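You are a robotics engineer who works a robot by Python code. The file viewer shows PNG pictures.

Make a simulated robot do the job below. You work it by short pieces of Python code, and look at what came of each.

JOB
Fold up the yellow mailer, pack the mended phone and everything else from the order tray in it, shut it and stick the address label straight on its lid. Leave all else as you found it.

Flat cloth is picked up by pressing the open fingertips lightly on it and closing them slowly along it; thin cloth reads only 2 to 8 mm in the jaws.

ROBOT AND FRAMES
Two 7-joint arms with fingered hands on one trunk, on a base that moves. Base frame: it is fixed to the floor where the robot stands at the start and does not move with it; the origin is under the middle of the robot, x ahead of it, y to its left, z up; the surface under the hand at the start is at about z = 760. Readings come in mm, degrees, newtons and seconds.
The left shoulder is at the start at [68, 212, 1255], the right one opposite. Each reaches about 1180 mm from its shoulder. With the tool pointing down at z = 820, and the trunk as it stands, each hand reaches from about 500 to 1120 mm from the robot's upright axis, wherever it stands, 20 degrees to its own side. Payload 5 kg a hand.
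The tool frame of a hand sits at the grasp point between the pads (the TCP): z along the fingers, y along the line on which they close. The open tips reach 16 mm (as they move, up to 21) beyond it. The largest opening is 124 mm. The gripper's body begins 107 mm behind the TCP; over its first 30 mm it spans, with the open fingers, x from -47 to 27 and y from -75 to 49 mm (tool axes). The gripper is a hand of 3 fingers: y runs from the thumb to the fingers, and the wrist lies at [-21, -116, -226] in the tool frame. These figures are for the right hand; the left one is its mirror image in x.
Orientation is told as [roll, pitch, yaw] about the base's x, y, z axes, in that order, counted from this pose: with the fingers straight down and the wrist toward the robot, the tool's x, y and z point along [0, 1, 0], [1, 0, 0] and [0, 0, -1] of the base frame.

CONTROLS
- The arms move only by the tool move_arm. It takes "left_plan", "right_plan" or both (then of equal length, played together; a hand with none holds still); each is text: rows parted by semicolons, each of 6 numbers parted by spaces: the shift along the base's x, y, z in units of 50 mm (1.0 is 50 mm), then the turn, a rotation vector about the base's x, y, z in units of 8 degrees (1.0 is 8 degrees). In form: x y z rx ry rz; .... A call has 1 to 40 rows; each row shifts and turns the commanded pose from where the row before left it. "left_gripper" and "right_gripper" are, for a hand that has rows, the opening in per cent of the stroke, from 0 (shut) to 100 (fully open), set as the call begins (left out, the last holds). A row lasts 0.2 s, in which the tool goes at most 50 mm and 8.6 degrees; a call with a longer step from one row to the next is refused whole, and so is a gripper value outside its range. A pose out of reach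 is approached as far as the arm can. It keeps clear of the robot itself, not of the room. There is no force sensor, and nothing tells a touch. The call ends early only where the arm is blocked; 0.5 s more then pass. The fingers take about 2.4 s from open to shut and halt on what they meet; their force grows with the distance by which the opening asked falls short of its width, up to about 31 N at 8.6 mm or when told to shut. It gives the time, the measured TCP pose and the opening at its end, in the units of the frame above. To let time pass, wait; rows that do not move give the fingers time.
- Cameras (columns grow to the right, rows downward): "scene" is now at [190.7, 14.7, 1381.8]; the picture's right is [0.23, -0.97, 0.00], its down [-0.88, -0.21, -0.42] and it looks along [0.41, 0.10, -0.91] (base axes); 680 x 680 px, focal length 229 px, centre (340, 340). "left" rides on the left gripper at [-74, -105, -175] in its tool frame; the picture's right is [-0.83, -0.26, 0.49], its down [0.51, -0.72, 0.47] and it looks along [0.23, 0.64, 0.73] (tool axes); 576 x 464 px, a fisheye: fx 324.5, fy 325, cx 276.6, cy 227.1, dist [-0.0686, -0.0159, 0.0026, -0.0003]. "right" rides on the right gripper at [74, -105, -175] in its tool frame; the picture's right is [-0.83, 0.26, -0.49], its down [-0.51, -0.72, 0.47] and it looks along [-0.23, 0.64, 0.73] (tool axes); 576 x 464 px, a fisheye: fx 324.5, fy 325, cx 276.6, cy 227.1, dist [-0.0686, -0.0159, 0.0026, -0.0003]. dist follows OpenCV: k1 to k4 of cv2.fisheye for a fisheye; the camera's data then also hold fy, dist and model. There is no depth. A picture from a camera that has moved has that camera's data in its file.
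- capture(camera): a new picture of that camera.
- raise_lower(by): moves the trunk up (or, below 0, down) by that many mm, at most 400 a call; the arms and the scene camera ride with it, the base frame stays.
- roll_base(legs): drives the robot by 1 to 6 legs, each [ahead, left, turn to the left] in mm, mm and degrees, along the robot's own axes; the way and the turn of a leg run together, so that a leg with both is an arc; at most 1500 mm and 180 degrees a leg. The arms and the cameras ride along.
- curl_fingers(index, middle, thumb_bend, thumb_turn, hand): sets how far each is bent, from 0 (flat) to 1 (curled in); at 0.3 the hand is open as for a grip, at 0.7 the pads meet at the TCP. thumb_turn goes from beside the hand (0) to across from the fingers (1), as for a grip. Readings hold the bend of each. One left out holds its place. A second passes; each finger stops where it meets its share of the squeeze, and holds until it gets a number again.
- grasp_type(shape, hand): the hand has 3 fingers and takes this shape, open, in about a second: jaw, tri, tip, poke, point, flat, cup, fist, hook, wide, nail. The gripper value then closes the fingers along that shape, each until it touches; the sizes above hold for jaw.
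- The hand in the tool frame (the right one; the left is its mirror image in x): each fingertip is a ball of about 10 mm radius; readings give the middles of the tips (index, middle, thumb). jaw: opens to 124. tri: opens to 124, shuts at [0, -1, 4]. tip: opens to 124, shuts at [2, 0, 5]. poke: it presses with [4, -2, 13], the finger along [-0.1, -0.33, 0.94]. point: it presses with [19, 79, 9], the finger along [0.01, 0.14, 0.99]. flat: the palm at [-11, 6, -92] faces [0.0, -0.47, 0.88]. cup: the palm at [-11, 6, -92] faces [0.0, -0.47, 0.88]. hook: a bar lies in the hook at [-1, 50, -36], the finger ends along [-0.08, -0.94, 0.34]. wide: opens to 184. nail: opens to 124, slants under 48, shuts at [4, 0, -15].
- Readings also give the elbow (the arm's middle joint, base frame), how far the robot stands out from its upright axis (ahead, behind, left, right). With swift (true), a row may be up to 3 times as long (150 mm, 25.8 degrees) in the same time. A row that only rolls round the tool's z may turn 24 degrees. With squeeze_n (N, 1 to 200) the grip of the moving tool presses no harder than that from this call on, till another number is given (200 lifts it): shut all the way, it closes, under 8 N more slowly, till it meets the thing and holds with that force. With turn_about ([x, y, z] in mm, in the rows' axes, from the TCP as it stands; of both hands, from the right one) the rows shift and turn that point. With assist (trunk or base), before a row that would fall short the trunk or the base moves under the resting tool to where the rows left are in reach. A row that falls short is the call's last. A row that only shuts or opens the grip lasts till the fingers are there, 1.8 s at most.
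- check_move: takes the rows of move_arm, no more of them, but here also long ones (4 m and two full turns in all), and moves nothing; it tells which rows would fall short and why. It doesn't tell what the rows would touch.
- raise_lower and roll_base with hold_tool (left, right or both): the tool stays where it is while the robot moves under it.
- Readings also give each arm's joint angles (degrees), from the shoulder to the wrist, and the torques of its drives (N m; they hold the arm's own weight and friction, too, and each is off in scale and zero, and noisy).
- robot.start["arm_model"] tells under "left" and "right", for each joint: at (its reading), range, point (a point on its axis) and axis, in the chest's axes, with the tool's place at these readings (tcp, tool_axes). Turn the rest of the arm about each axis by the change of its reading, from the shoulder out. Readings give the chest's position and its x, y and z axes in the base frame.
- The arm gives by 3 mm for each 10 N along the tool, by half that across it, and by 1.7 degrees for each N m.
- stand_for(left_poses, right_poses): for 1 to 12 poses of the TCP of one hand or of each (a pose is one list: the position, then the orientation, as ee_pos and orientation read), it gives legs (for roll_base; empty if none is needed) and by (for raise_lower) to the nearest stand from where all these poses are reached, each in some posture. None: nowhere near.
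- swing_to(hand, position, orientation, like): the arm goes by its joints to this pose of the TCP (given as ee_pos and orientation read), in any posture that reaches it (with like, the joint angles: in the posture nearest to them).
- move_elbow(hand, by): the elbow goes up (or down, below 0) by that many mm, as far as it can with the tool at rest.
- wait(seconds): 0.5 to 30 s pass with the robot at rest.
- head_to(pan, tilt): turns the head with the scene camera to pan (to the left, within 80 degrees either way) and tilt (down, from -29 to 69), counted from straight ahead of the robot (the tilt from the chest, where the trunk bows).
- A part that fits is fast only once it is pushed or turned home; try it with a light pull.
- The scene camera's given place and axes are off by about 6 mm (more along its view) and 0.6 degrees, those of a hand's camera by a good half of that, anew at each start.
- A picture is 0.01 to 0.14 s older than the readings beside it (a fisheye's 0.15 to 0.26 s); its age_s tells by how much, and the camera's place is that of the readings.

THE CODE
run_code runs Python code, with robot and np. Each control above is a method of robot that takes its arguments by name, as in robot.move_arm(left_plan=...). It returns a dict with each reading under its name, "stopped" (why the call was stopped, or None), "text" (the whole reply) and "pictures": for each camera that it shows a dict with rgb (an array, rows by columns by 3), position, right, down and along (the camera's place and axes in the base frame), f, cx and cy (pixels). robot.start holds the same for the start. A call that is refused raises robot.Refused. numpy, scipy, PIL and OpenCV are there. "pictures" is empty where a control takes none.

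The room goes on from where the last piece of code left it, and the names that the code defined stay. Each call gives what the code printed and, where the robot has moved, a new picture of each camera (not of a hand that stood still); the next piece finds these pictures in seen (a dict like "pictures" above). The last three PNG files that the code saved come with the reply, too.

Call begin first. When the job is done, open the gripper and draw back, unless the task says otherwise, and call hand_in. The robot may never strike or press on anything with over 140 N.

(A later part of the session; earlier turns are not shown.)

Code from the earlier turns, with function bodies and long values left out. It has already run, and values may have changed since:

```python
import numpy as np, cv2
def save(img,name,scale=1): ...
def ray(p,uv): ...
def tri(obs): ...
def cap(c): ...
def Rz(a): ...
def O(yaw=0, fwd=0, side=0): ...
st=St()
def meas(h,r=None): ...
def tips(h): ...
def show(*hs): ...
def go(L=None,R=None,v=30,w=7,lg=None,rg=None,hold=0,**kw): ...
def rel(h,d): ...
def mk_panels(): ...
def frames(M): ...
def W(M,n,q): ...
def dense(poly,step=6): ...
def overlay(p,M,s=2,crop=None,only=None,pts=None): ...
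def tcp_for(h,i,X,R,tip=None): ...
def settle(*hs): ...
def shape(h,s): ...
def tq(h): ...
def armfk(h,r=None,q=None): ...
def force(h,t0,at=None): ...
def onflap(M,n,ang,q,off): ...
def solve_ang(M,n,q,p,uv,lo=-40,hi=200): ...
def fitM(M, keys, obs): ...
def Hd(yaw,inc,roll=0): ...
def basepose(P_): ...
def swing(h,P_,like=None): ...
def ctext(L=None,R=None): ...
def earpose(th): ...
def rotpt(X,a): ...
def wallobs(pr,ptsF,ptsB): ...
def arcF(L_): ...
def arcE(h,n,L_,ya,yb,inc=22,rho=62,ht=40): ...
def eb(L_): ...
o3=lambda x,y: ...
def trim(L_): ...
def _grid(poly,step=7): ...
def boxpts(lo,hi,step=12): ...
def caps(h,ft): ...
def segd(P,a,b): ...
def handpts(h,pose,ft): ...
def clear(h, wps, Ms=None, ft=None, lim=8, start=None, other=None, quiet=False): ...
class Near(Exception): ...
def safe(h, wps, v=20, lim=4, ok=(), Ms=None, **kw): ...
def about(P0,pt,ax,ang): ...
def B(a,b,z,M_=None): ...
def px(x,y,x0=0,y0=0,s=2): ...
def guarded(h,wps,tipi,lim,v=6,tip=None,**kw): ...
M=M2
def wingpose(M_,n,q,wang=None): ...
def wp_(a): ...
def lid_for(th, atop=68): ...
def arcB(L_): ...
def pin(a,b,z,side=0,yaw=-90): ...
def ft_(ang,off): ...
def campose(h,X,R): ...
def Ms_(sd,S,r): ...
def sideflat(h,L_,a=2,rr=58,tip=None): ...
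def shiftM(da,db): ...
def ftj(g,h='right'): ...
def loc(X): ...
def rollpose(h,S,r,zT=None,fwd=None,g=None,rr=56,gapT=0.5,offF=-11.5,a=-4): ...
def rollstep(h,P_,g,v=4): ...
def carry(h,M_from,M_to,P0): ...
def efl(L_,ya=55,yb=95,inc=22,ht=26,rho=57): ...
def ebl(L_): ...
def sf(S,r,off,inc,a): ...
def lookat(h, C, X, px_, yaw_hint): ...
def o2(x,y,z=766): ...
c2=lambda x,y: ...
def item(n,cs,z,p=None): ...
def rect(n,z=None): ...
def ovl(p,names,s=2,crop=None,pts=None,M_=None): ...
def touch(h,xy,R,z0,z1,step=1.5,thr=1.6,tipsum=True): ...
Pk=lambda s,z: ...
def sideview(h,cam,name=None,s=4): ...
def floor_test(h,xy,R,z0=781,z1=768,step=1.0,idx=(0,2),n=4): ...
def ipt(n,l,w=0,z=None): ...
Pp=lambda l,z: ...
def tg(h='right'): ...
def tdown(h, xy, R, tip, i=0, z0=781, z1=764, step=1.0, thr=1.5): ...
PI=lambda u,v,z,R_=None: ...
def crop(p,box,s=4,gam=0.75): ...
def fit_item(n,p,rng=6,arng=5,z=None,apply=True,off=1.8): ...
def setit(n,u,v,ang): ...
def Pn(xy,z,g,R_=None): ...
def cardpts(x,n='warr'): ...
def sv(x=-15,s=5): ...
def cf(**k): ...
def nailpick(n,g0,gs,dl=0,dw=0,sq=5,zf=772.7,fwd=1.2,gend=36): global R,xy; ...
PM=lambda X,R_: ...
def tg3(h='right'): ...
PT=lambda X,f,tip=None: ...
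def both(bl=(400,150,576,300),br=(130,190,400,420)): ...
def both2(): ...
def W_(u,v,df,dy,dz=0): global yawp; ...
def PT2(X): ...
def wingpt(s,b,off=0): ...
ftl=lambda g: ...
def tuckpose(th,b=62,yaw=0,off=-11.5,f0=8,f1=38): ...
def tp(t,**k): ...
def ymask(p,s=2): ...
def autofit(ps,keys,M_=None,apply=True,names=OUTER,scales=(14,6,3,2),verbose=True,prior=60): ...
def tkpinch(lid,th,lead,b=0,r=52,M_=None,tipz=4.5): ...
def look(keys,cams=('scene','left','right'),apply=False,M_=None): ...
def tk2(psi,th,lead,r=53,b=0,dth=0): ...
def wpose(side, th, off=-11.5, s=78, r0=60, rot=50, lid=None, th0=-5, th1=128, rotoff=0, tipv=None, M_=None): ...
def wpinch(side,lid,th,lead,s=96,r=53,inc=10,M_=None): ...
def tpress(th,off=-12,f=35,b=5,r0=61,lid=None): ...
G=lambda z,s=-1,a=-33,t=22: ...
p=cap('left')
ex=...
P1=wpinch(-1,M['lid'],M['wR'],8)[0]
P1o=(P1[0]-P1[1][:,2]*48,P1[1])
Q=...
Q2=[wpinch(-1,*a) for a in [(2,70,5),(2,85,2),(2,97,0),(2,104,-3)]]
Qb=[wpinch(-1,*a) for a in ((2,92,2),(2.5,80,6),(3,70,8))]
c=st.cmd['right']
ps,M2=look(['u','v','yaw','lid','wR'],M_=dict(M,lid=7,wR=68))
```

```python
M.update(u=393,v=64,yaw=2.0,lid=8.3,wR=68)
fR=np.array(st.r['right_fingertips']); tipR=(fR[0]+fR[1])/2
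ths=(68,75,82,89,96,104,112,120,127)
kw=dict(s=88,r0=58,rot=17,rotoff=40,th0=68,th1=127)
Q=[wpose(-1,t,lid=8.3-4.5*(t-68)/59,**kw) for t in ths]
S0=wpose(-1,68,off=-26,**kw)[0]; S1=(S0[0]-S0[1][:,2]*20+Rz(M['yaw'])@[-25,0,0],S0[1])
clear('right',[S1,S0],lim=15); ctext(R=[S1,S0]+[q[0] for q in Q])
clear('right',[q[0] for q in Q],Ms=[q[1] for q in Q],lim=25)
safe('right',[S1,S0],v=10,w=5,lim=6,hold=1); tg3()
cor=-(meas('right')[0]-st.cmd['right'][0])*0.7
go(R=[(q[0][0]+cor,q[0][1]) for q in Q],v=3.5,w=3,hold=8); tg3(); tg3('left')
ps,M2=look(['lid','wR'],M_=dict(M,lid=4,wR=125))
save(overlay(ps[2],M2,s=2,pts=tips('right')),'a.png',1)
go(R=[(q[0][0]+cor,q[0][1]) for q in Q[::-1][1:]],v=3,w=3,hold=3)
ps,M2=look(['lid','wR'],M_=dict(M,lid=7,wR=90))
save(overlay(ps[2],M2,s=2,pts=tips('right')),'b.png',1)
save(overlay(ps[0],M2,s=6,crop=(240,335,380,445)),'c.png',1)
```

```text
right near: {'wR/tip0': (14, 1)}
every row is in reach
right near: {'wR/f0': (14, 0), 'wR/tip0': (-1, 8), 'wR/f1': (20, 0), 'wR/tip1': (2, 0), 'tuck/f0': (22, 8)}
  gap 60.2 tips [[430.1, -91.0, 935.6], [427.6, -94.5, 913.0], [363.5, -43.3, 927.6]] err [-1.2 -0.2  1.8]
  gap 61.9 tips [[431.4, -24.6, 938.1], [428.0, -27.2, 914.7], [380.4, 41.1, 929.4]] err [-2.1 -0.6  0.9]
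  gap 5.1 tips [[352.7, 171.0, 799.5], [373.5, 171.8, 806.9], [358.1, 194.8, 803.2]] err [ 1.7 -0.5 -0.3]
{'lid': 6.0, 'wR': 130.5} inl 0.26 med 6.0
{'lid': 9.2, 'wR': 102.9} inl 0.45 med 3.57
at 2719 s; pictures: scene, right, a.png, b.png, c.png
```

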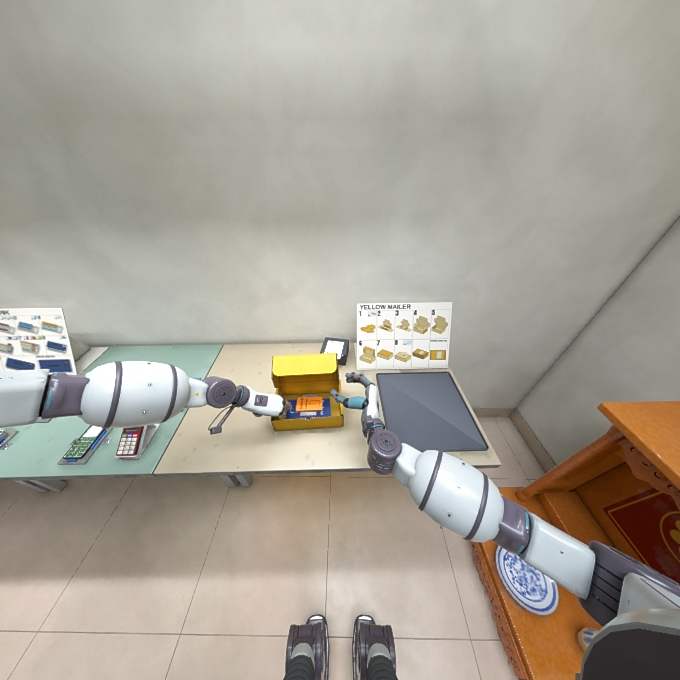

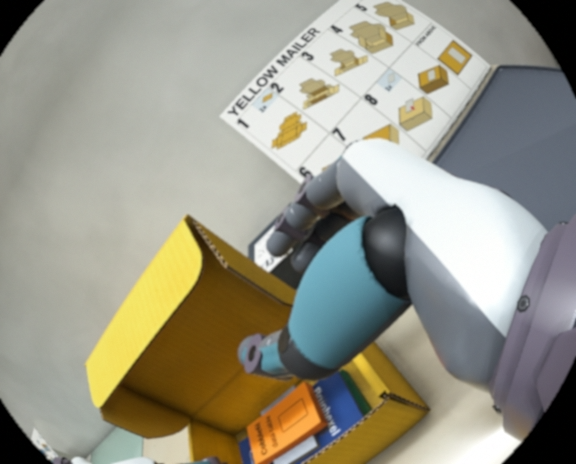

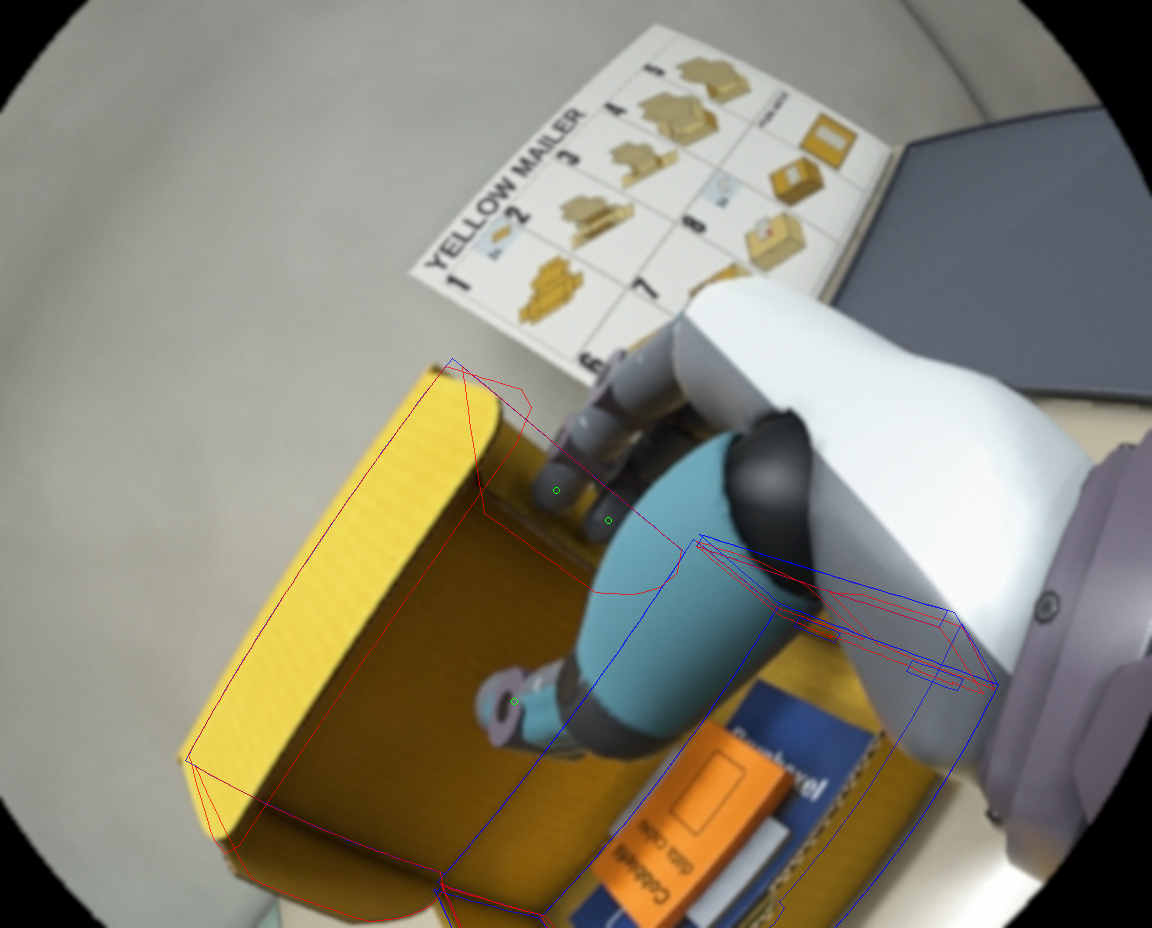

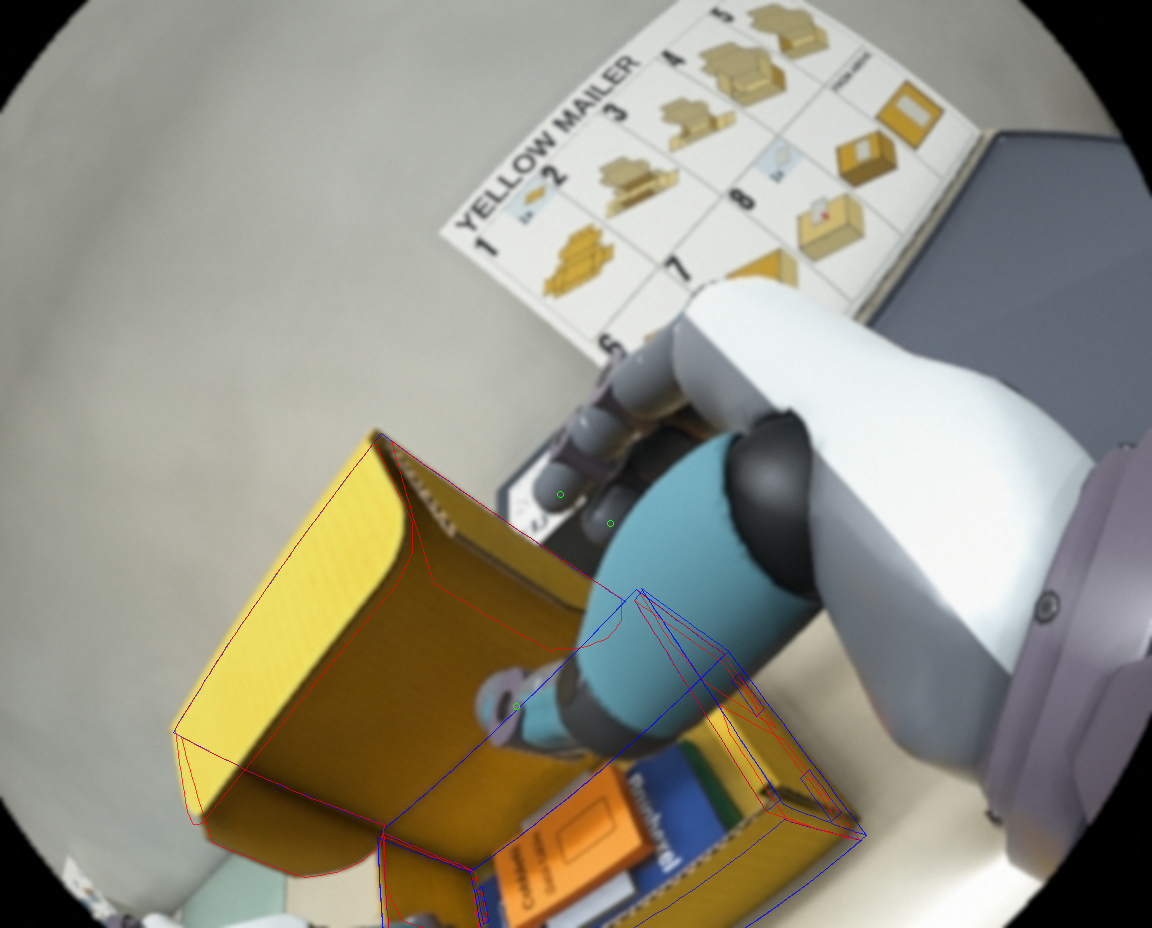

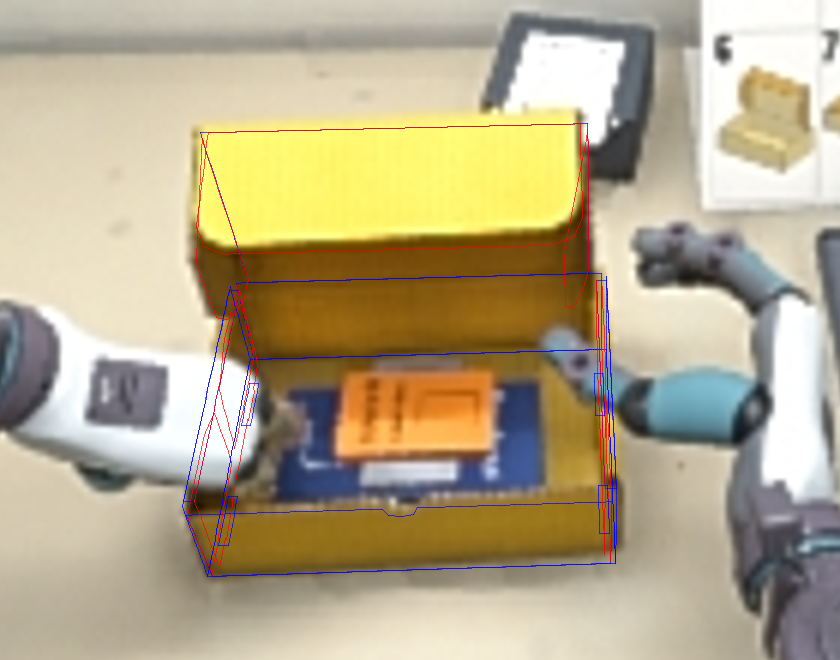

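```python
M.update(lid=8,wR=90)
c=st.cmd['right']
RC,sx=lookat('right',np.array([230,-230,1010.]),np.array([400,60,900.]),np.array([215,150.]),55); print(RC[0],sx)
safe('right',[(c[0]+[-50,-50,5],c[1]),RC],v=15,w=6,lim=8)
go(L=rel('left',[0,0,5]),v=1.5,hold=1)
go(L=rel('left',[0,0,0]),lg=27,hold=6)
LC,sx=lookat('left',np.array([270,380,980.]),np.array([370,64,880.]),np.array([350,150.]),-60); print(LC[0],sx)
Gup=(G(868,1)[0]+[-12,0,0],G(868,1)[1])
ex=[G(835,1),Gup,(Gup[0]+[-20,70,10],Gup[1]),LC]
clear('left',ex,lim=15)
safe('left',ex,v=10,w=5,lim=7,hold=1)
ps,M2=look(['u','v','yaw','lid','tuck','wL','wR','F','B'],apply=False)
save(overlay(ps[0],M2,s=6,crop=(240,335,380,445)),'a.png',1)
save(overlay(ps[1],M2,s=3,crop=(180,0,540,320)),'b.png',1)
save(overlay(ps[2],M2,s=3,crop=(40,0,400,320)),'c.png',1)
```

```text
[ 384.5 -131.1  893.9] [55.6 24.7  0.8]
[400.8 250.  865.5] [-63.6  26.6  -4.7]
left near: {'IL/tip0': (10, 1), 'IL/tip1': (12, 0), 'SL/tip2': (14, 0), 'eFL/tip0': (14, 1), 'PL/tip0': (10, 1), 'PL/tip1': (12, 0), 'PL/tip2': (15, 1), 'SL/tip0': (13, 2)}
{'u': 398.0, 'v': 65.0, 'yaw': 3.8, 'lid': 14.1, 'tuck': 108.6, 'wL': 93.3, 'wR': 89.7, 'F': 89.9, 'B': 84.5} inl 0.77 med 1.51
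at 2734 s; pictures: scene, right, left, a.png, b.png, c.png
```

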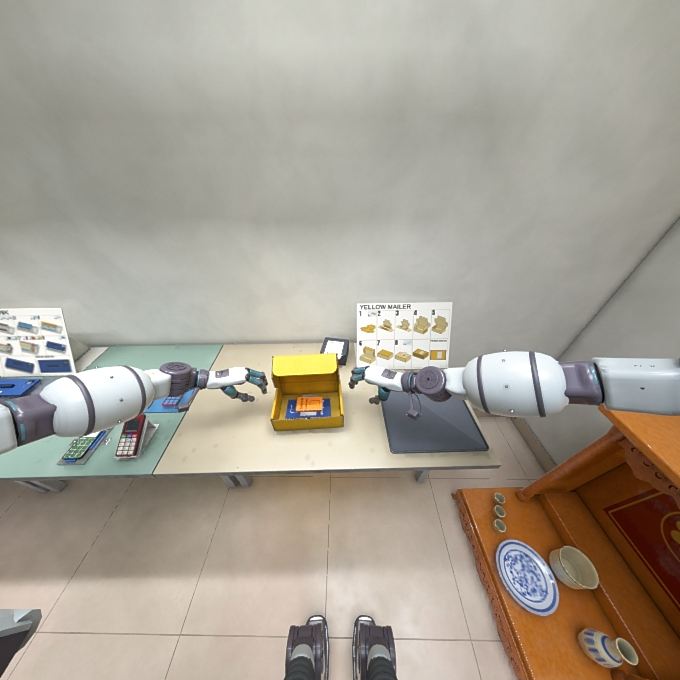

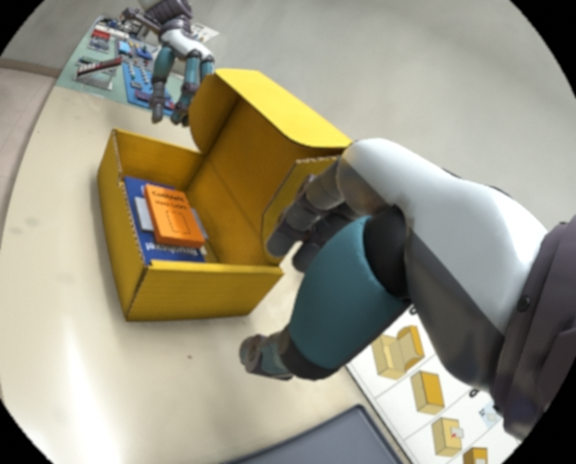

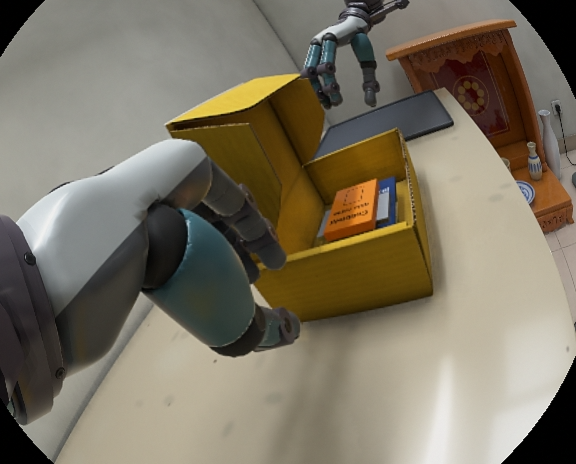

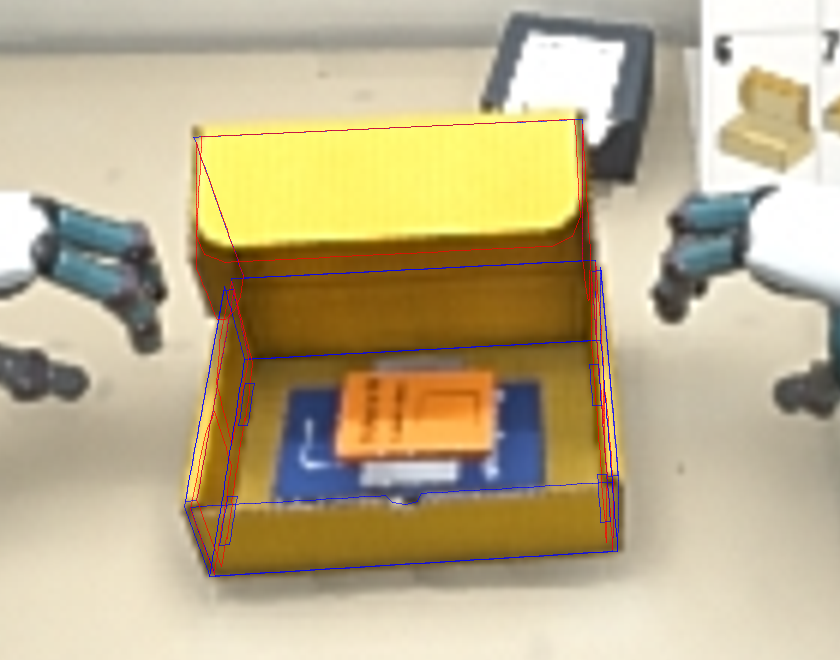

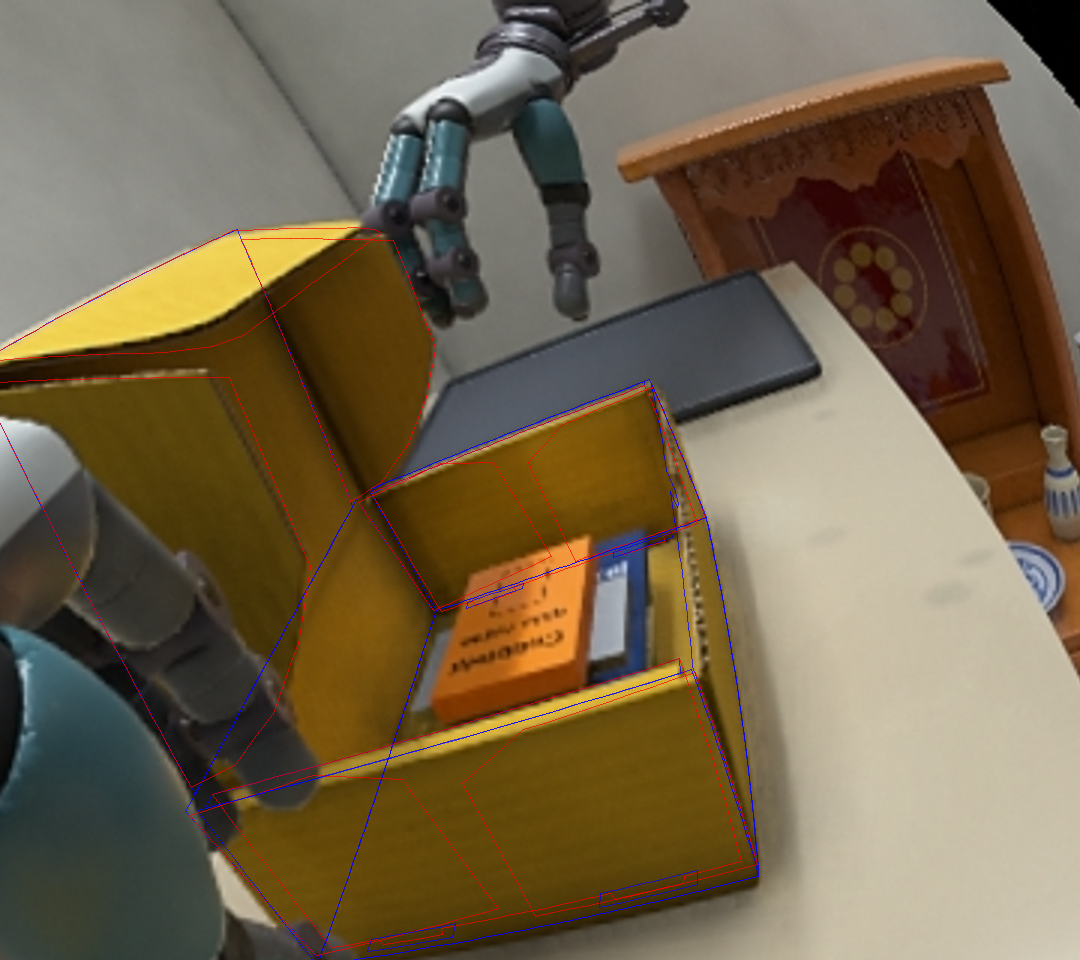

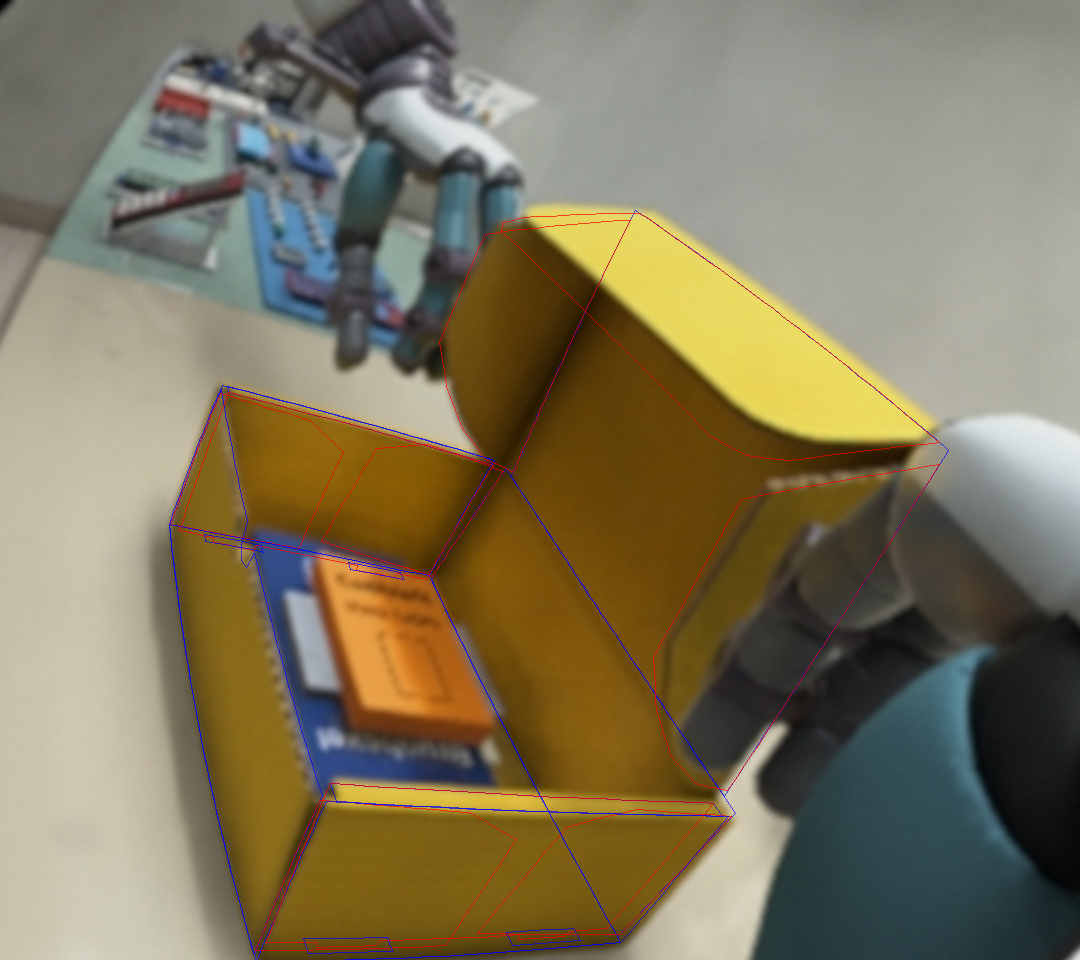

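```python
M.update(u=397,v=65,yaw=3.7)
pS,pL,pR=ps
L_=lambda x,y:(pL,px(x,y,180,0,3)); R_=lambda x,y:(pR,px(x,y,40,0,3))
for n,o in {'wL top':[L_(209,373),R_(497,228)],'wR top':[L_(392,235),R_(768,484)],'hinge R':[L_(240,231),R_(933,428)],'F top L':[L_(703,672),R_(220,389)],'F top R':[L_(655,385),R_(318,796)],'SR back':[L_(372,490),R_(727,812)]}.items():
    X,e=tri(o); print(n,loc(X).round(1),e)
# tuck front edge: planes through each camera
def plane(p,q1,q2):
    n=np.cross(ray(p,q1),ray(p,q2)); return n/np.linalg.norm(n),p['position']
pls=[plane(pL,px(250,297,180,0,3),px(345,235,180,0,3)),plane(pR,px(545,232,40,0,3),px(720,392,40,0,3)),plane(pS,px(240,247,240,335,6),px(540,235,240,335,6))]
def onplanes(pls,b):
    A_=[];y=[]
    for n,c in pls:
        nl=Rz(-M['yaw'])@n; cl=loc(c); A_.append([nl[0],nl[2]]); y.append(nl@cl-nl[1]*b)
    return np.linalg.lstsq(np.array(A_),np.array(y),rcond=None)[0]
E=onplanes(pls,0); print('tuck edge',E)
pls=[plane(pL,px(10,346,180,0,3),px(225,236,180,0,3)),plane(pR,px(660,215,40,0,3),px(920,415,40,0,3)),plane(pS,px(220,126,240,335,6),px(560,111,240,335,6))]
H=onplanes(pls,0); print('tuck hinge',H, 'len',np.linalg.norm(E-H),'abs ang',90+np.degrees(np.arctan2(H[1]-E[1],H[0]-E[0])))
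print('lid abs',np.degrees(np.arctan2(83-H[0],H[1]-77)),'radius of edge',np.linalg.norm(E-[83,77]))
```

```text
wL top [  4.3 108.3 193. ] [array([-0.4, -0.3]), array([-0.2,  0.2])]
wR top [   1.7 -115.2  194.2] [array([-1.4, -1.3]), array([-2.4,  2.4])]
hinge R [  61.  -104.3  229.8] [array([-0.9, -1.1]), array([-1.3,  1.8])]
F top L [-79.7 121.7  76.1] [array([-1.3, -0.1]), array([-0.7,  0.1])]
F top R [ -79.1 -119.7   75.9] [array([-0.2, -0. ]), array([-0.4,  0.1])]
SR back [  78.7 -121.9   78.5] [array([-0.6, -0.3]), array([-0.7,  0.5])]
tuck edge [  0.5 204.9]
tuck hinge [ 71.1 231. ] len 75.29182275895509 abs ang 110.2866831446569
lid abs 4.406499364810901 radius of edge 152.17612570542232
at 2734 s; pictures: none, as the robot has not moved
```

```python
M.update(lid=8.3,tuck=104,wL=92.5,wR=88,F=88.5,B=87)
go(R=rel('right',[0,-20,10]),rg=100,hold=6)
fR=np.array(st.r['right_fingertips']); tipR=(fR[0]+fR[1])/2
def lpose(ang,off=-12,b=0,s0=137):
    f=2+10*np.clip((ang-8)/85,0,1); s=s0-np.radians(max(ang-8,0)-(f-2))*10
    M2=dict(M,lid=ang); R_=O(M['yaw'],f); X=W(M2,'lid',(156+s,b,off))
    return (X-R_@tipR,R_),M2
S0=lpose(8.3,off=-26)[0]; S1=(S0[0]+[0,0,48],S0[1])
app=[(np.array([370,-170,1000.]),O(35,15)),(np.array([410,-80,1040.]),O(12,5)),S1,S0]
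angs=list(np.arange(8.3,94,4.25)); Q=[lpose(a) for a in angs]
clear('right',app,lim=15); ctext(R=app+[q[0] for q in Q])
clear('right',[q[0] for q in Q],Ms=[q[1] for q in Q],lim=25)
safe('right',app,v=18,w=6,lim=7,hold=1); tg3()
p=cap('left'); save(overlay(p,M,s=3,crop=(100,0,460,320),pts=tips('right')),'a.png',1)
go(R=[q[0] for q in Q[:10]],v=5,w=3,hold=1); tg3(); print(angs[9])
ps,M2=look(['u','v','yaw','lid'],M_=Q[9][1],cams=('scene','left'))
save(overlay(ps[1],M2,s=3,crop=(180,0,540,340),pts=tips('right')),'b.png',1)
```

```text
right near: {'lid/tip1': (15, 3)}
right hand would fall short: row 2, 3, 4, 5, 6, 7, 8, 9, 10, 11, 12, 13, 14, 15, 16, 17, 18, 19, 20, 21, 22, 23, 24, 25, 26, 27, 28 (row 2: joint 3, 5 at its end (1 is at the shoulder); short by 21.0 mm and 5.0 degrees; another posture of the arm reaches the last pose; with assist the robot looks for a place from which the rows are in reach)
right near: {'lid/f0': (2, 0), 'tuck/f0': (2, 0), 'lid/tip0': (1, 0), 'tuck/tip0': (3, 0), 'lid/f1': (6, 0), 'tuck/f1': (6, 0), 'lid/tip1': (0, 19), 'tuck/tip1': (6, 0)}
Traceback (most recent call last):
  File "code301", line 13, in <module>
    safe('right',app,v=18,w=6,lim=7,hold=1); tg3()
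    ~~~~^^^^^^^^^^^^^^^^^^^^^^^^^^^^^^^^^^^
Near: right hand would fall short: row 2, 3, 4, 5, 6, 7 (row 2: joint 3, 5 at its end (1 is at the shoulder); short by 21.0 mm and 5.0 degrees; another posture of the arm reaches the last pose; with assist the robot looks for a place from which the rows are in reach)
at 2735 s; pictures: scene, right
```

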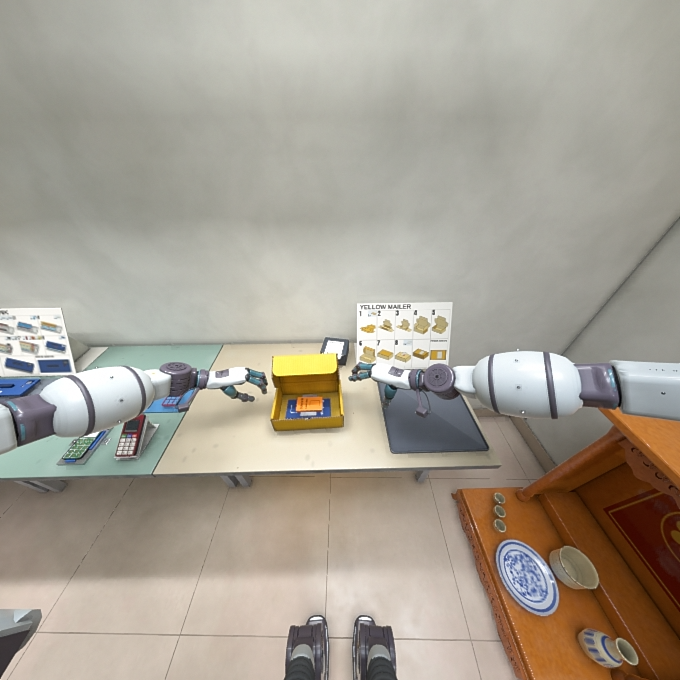

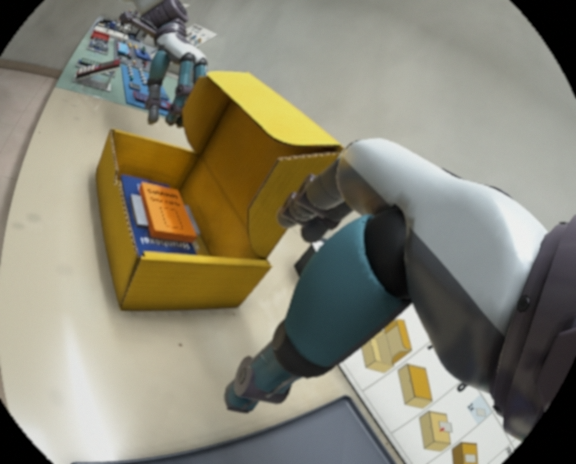

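```python
show()
for w in ([(np.array([380,-300,950.]),O(45,15))],[(np.array([380,-300,950.]),O(45,15)),(np.array([380,-300,950.]),O(0,10))],[(np.array([380,-300,900.]),O(90,0))],[(np.array([380,-300,900.]),O(90,0)),(np.array([370,-250,900.]),O(20,0))]+app[1:]):
    ctext(R=w)
```

```text
left pos [403.8 247.2 860.2] err [ 2.9 -2.8 -5.3] rerr [ 0.3 -0.3  0.1] gap 29.8 tips [[406.6, 221.4, 867.3], [429.3, 230.4, 865.9], [393.1, 268.5, 843.8]] q [65.9, 62.9, -90.3, 83.2, -17.7, 38.5, 77.9] elb [ -12.5  566.6 1242.2]
right pos [ 383.8 -150.6  904.8] err [-0.7  0.5  0.9] rerr [-0.   0.   0.1] gap 119.2 tips [[413.5, -91.4, 931.3], [434.5, -104.4, 928.5], [346.4, -204.3, 872.3]] q [85.4, 54.5, -113.8, 106.9, 129.8, 2.8, -56.9] elb [  65.6 -636.1 1290.7]
every row is in reach
right hand would fall short: row 3, 4, 5 (row 3: joint 3, 5 at its end (1 is at the shoulder); short by 1.0 mm and 8.0 degrees; another posture of the arm reaches the last pose; with assist the robot looks for a place from which the rows are in reach)
every row is in reach
every row is in reach
at 2735 s; pictures: scene
```

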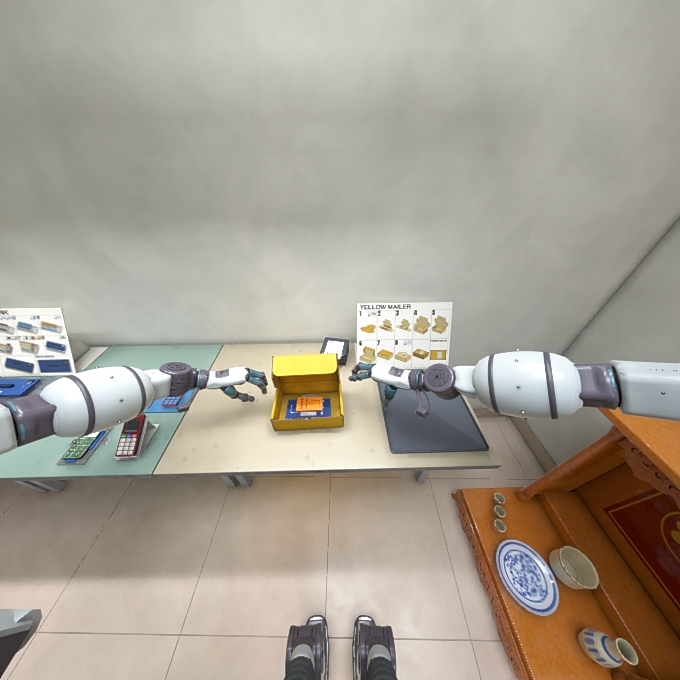

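```python
Q=[lpose(a,s0=139) for a in angs]; S0=lpose(8.3,off=-26,s0=139)[0]; S1=(S0[0]+[0,0,48],S0[1])
pre=[(np.array([370,-240,890.]),O(90,0)),(np.array([360,-210,900.]),O(20,0)),(np.array([380,-190,1030.]),O(15,4))]
ctext(R=pre+app[1:2]+[S1,S0]+[q[0] for q in Q])
safe('right',pre,v=18,w=6,lim=7); show('right')
safe('right',app[1:2]+[S1,S0],v=18,w=6,lim=7,hold=1); tg3()
p=cap('left'); save(overlay(p,M,s=3,crop=(100,0,460,320),pts=tips('right')),'a.png',1)
go(R=[q[0] for q in Q[:10]],v=5,w=3,hold=1); tg3(); print(angs[9])
ps,M2=look(['u','v','yaw','lid'],M_=Q[9][1],cams=('scene','left'))
save(overlay(ps[1],M2,s=3,crop=(180,0,540,340),pts=tips('right')),'b.png',1)
```

```text
every row is in reach
right pos [ 378.9 -189.8 1027.4] err [-1.1  0.2 -2.6] rerr [0.4 0.2 0.4] gap 119.3 tips [[444.9, -162.5, 1028.9], [451.5, -186.3, 1026.1], [308.7, -208.5, 1020.1]] q [90.9, 55.3, -99.1, 123.2, 40.2, -58.6, 68.0] elb [  72.1 -638.3 1331.5]
  gap 119.3 tips [[489.6, 82.7, 981.6], [491.2, 58.1, 979.0], [346.8, 64.5, 977.2]] err [-2.5 -1.2  0.5]
  gap 121.6 tips [[388.1, 76.7, 941.9], [398.5, 53.3, 943.9], [253.2, 60.3, 930.3]] err [-0.8  0.8  0.3]
46.55
{'u': 396.3, 'v': 65.7, 'yaw': 4.1, 'lid': 48.1} inl 0.6 med 2.03
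at 2752 s; pictures: scene, right, a.png, b.png
```

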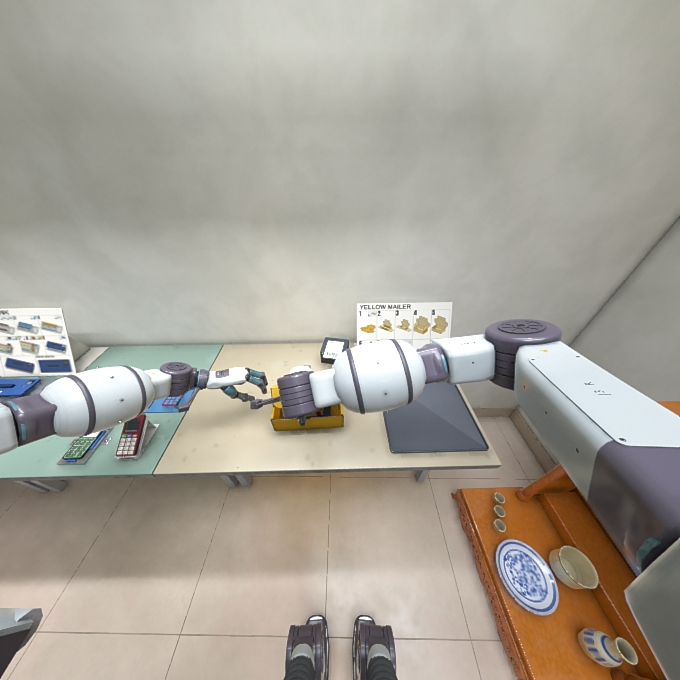

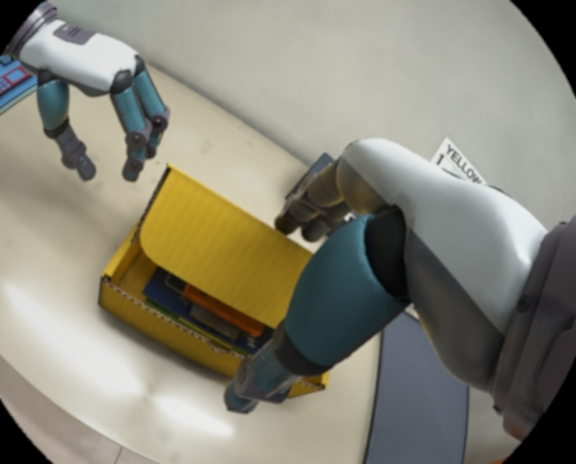

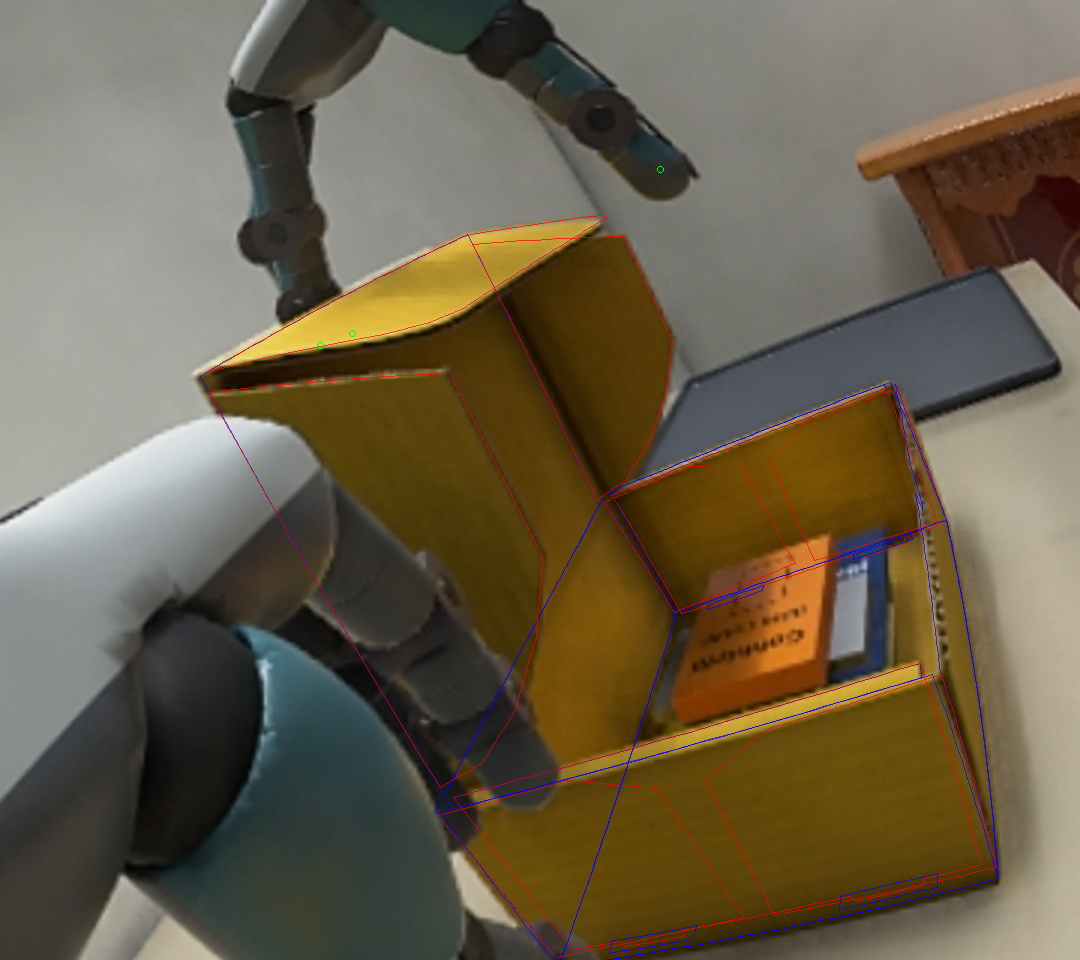

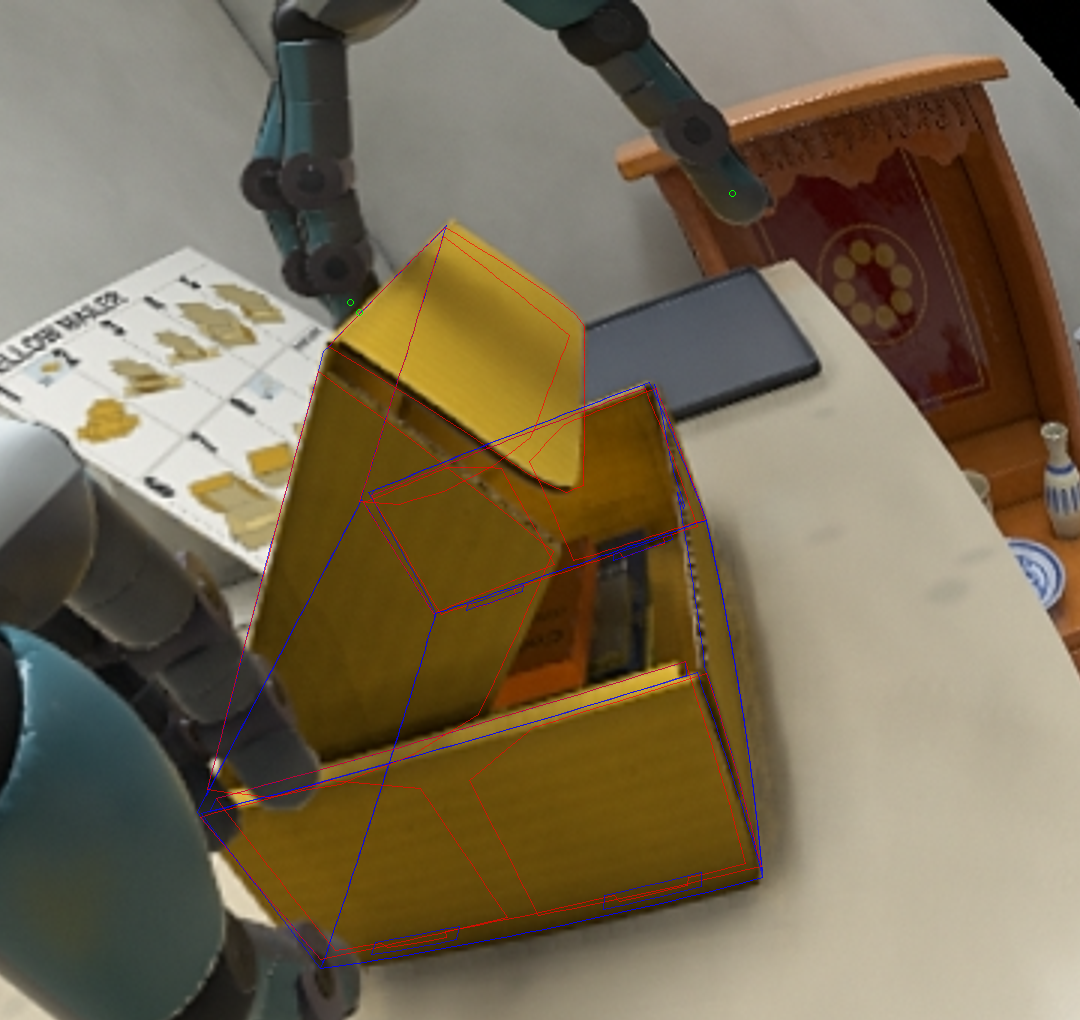

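```python
go(R=[q[0] for q in Q[10:14]],v=4,w=3,hold=1); tg3(); print(angs[13])
ps,M2=look(['u','v','yaw','lid'],M_=Q[13][1],cams=('scene','left'))
save(crop(ps[1],(270,90,450,280),5),'a.png',1)
save(crop(ps[0],(260,370,370,445),8),'b.png',1)
p=cap('right'); save(crop(p,(80,150,400,430),3),'c.png',1)
```

```text
gap 121.2 tips [[362.1, 72.3, 911.2], [373.8, 49.0, 914.7], [229.2, 56.3, 895.6]] err [-0.8 -1.8  0.9]
63.55
{'u': 393.3, 'v': 65.2, 'yaw': 5.5, 'lid': 65.6} inl 0.48 med 3.35
at 2755 s; pictures: scene, right, a.png, b.png, c.png
```

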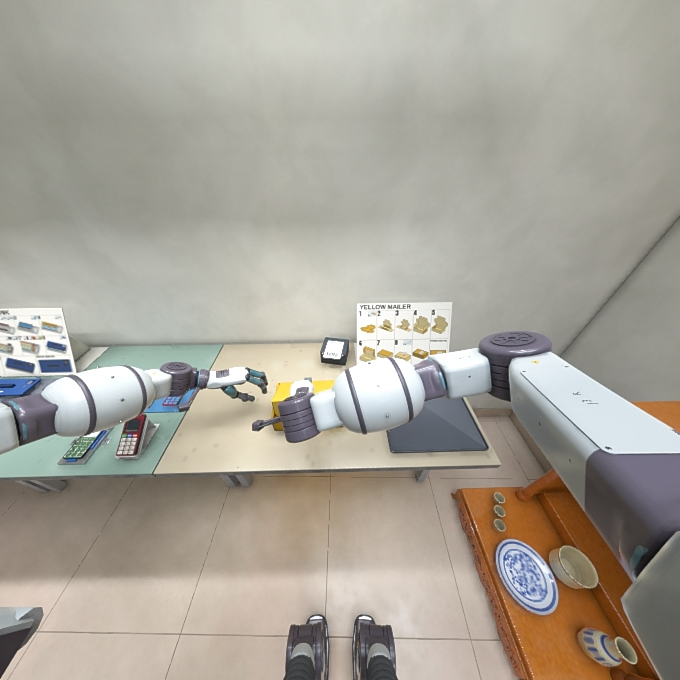

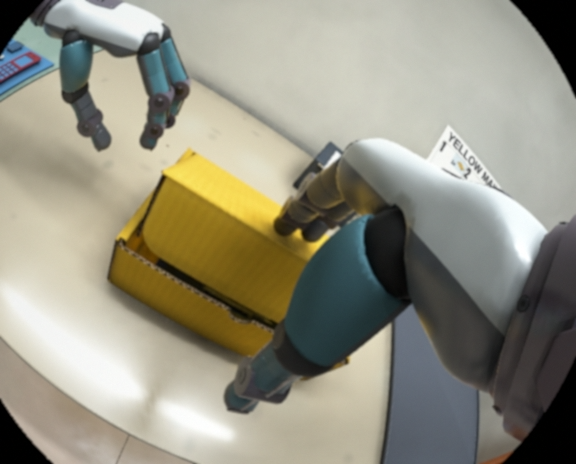

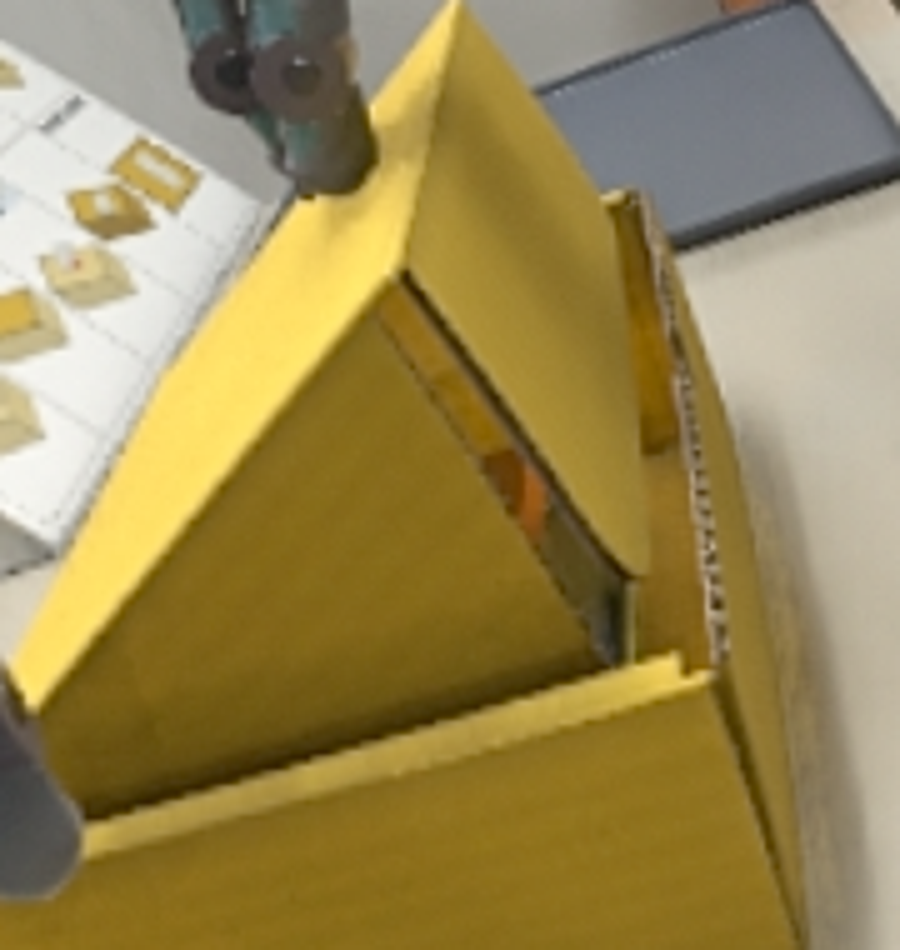

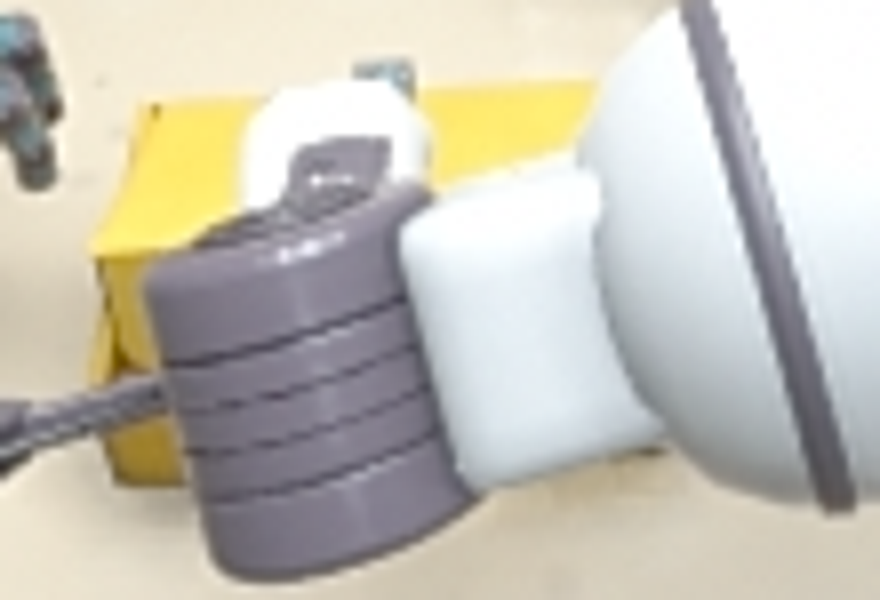

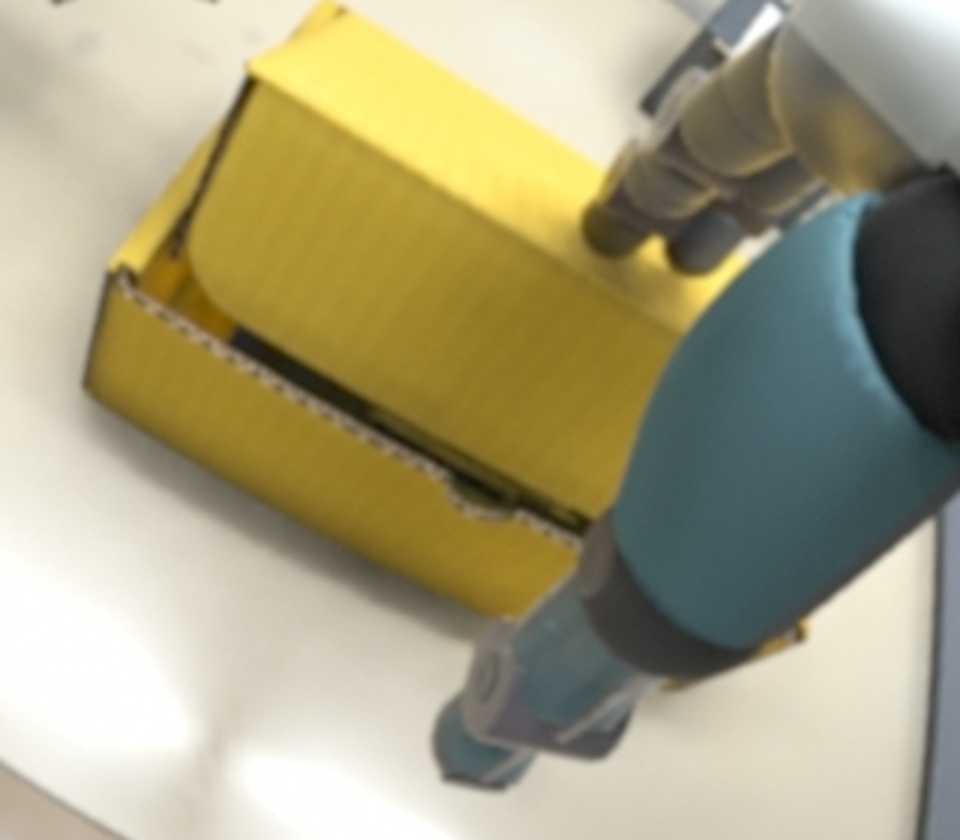

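```python
for a in (68,72,76,80,84,87,89.5):
    go(R=lpose(a,s0=139)[0],v=3.5,w=3,hold=0); print(a,end=''); tg3()
go(R=rel('right',[0,0,0]),hold=1)
p=cap('left'); save(crop(p,(240,110,460,300),4),'a.png',1)
p=cap('right'); save(crop(p,(80,130,400,410),3),'c.png',1)
```

```text
68  gap 121.2 tips [[357.5, 73.8, 901.5], [369.2, 50.4, 905.1], [224.8, 57.6, 884.3]] err [-0.5 -0.1 -0. ]
72  gap 120.7 tips [[354.3, 73.5, 894.0], [365.8, 50.1, 897.8], [221.7, 58.0, 875.7]] err [-0.1  0.2  0.8]
76  gap 121.5 tips [[349.0, 73.9, 884.0], [362.3, 49.3, 887.8], [218.2, 56.7, 865.0]] err [-0.6 -0.7 -0.5]
80  gap 121.6 tips [[347.4, 71.8, 875.8], [360.3, 48.5, 880.1], [216.4, 56.0, 856.3]] err [-0.  -1.3  0.5]
84  gap 118.6 tips [[349.1, 74.0, 868.4], [357.8, 49.6, 871.2], [213.9, 57.0, 847.2]] err [-0.7 -0.1  0.7]
87  gap 121.1 tips [[354.1, 74.0, 864.8], [356.7, 48.7, 864.9], [213.2, 56.2, 838.8]] err [-0.6 -0.9  0.4]
89.5  gap 121.1 tips [[352.8, 76.1, 859.6], [355.6, 52.2, 858.3], [212.2, 57.8, 832.6]] err [-1.2  1.   0.5]
at 2764 s; pictures: scene, right, a.png, c.png
```

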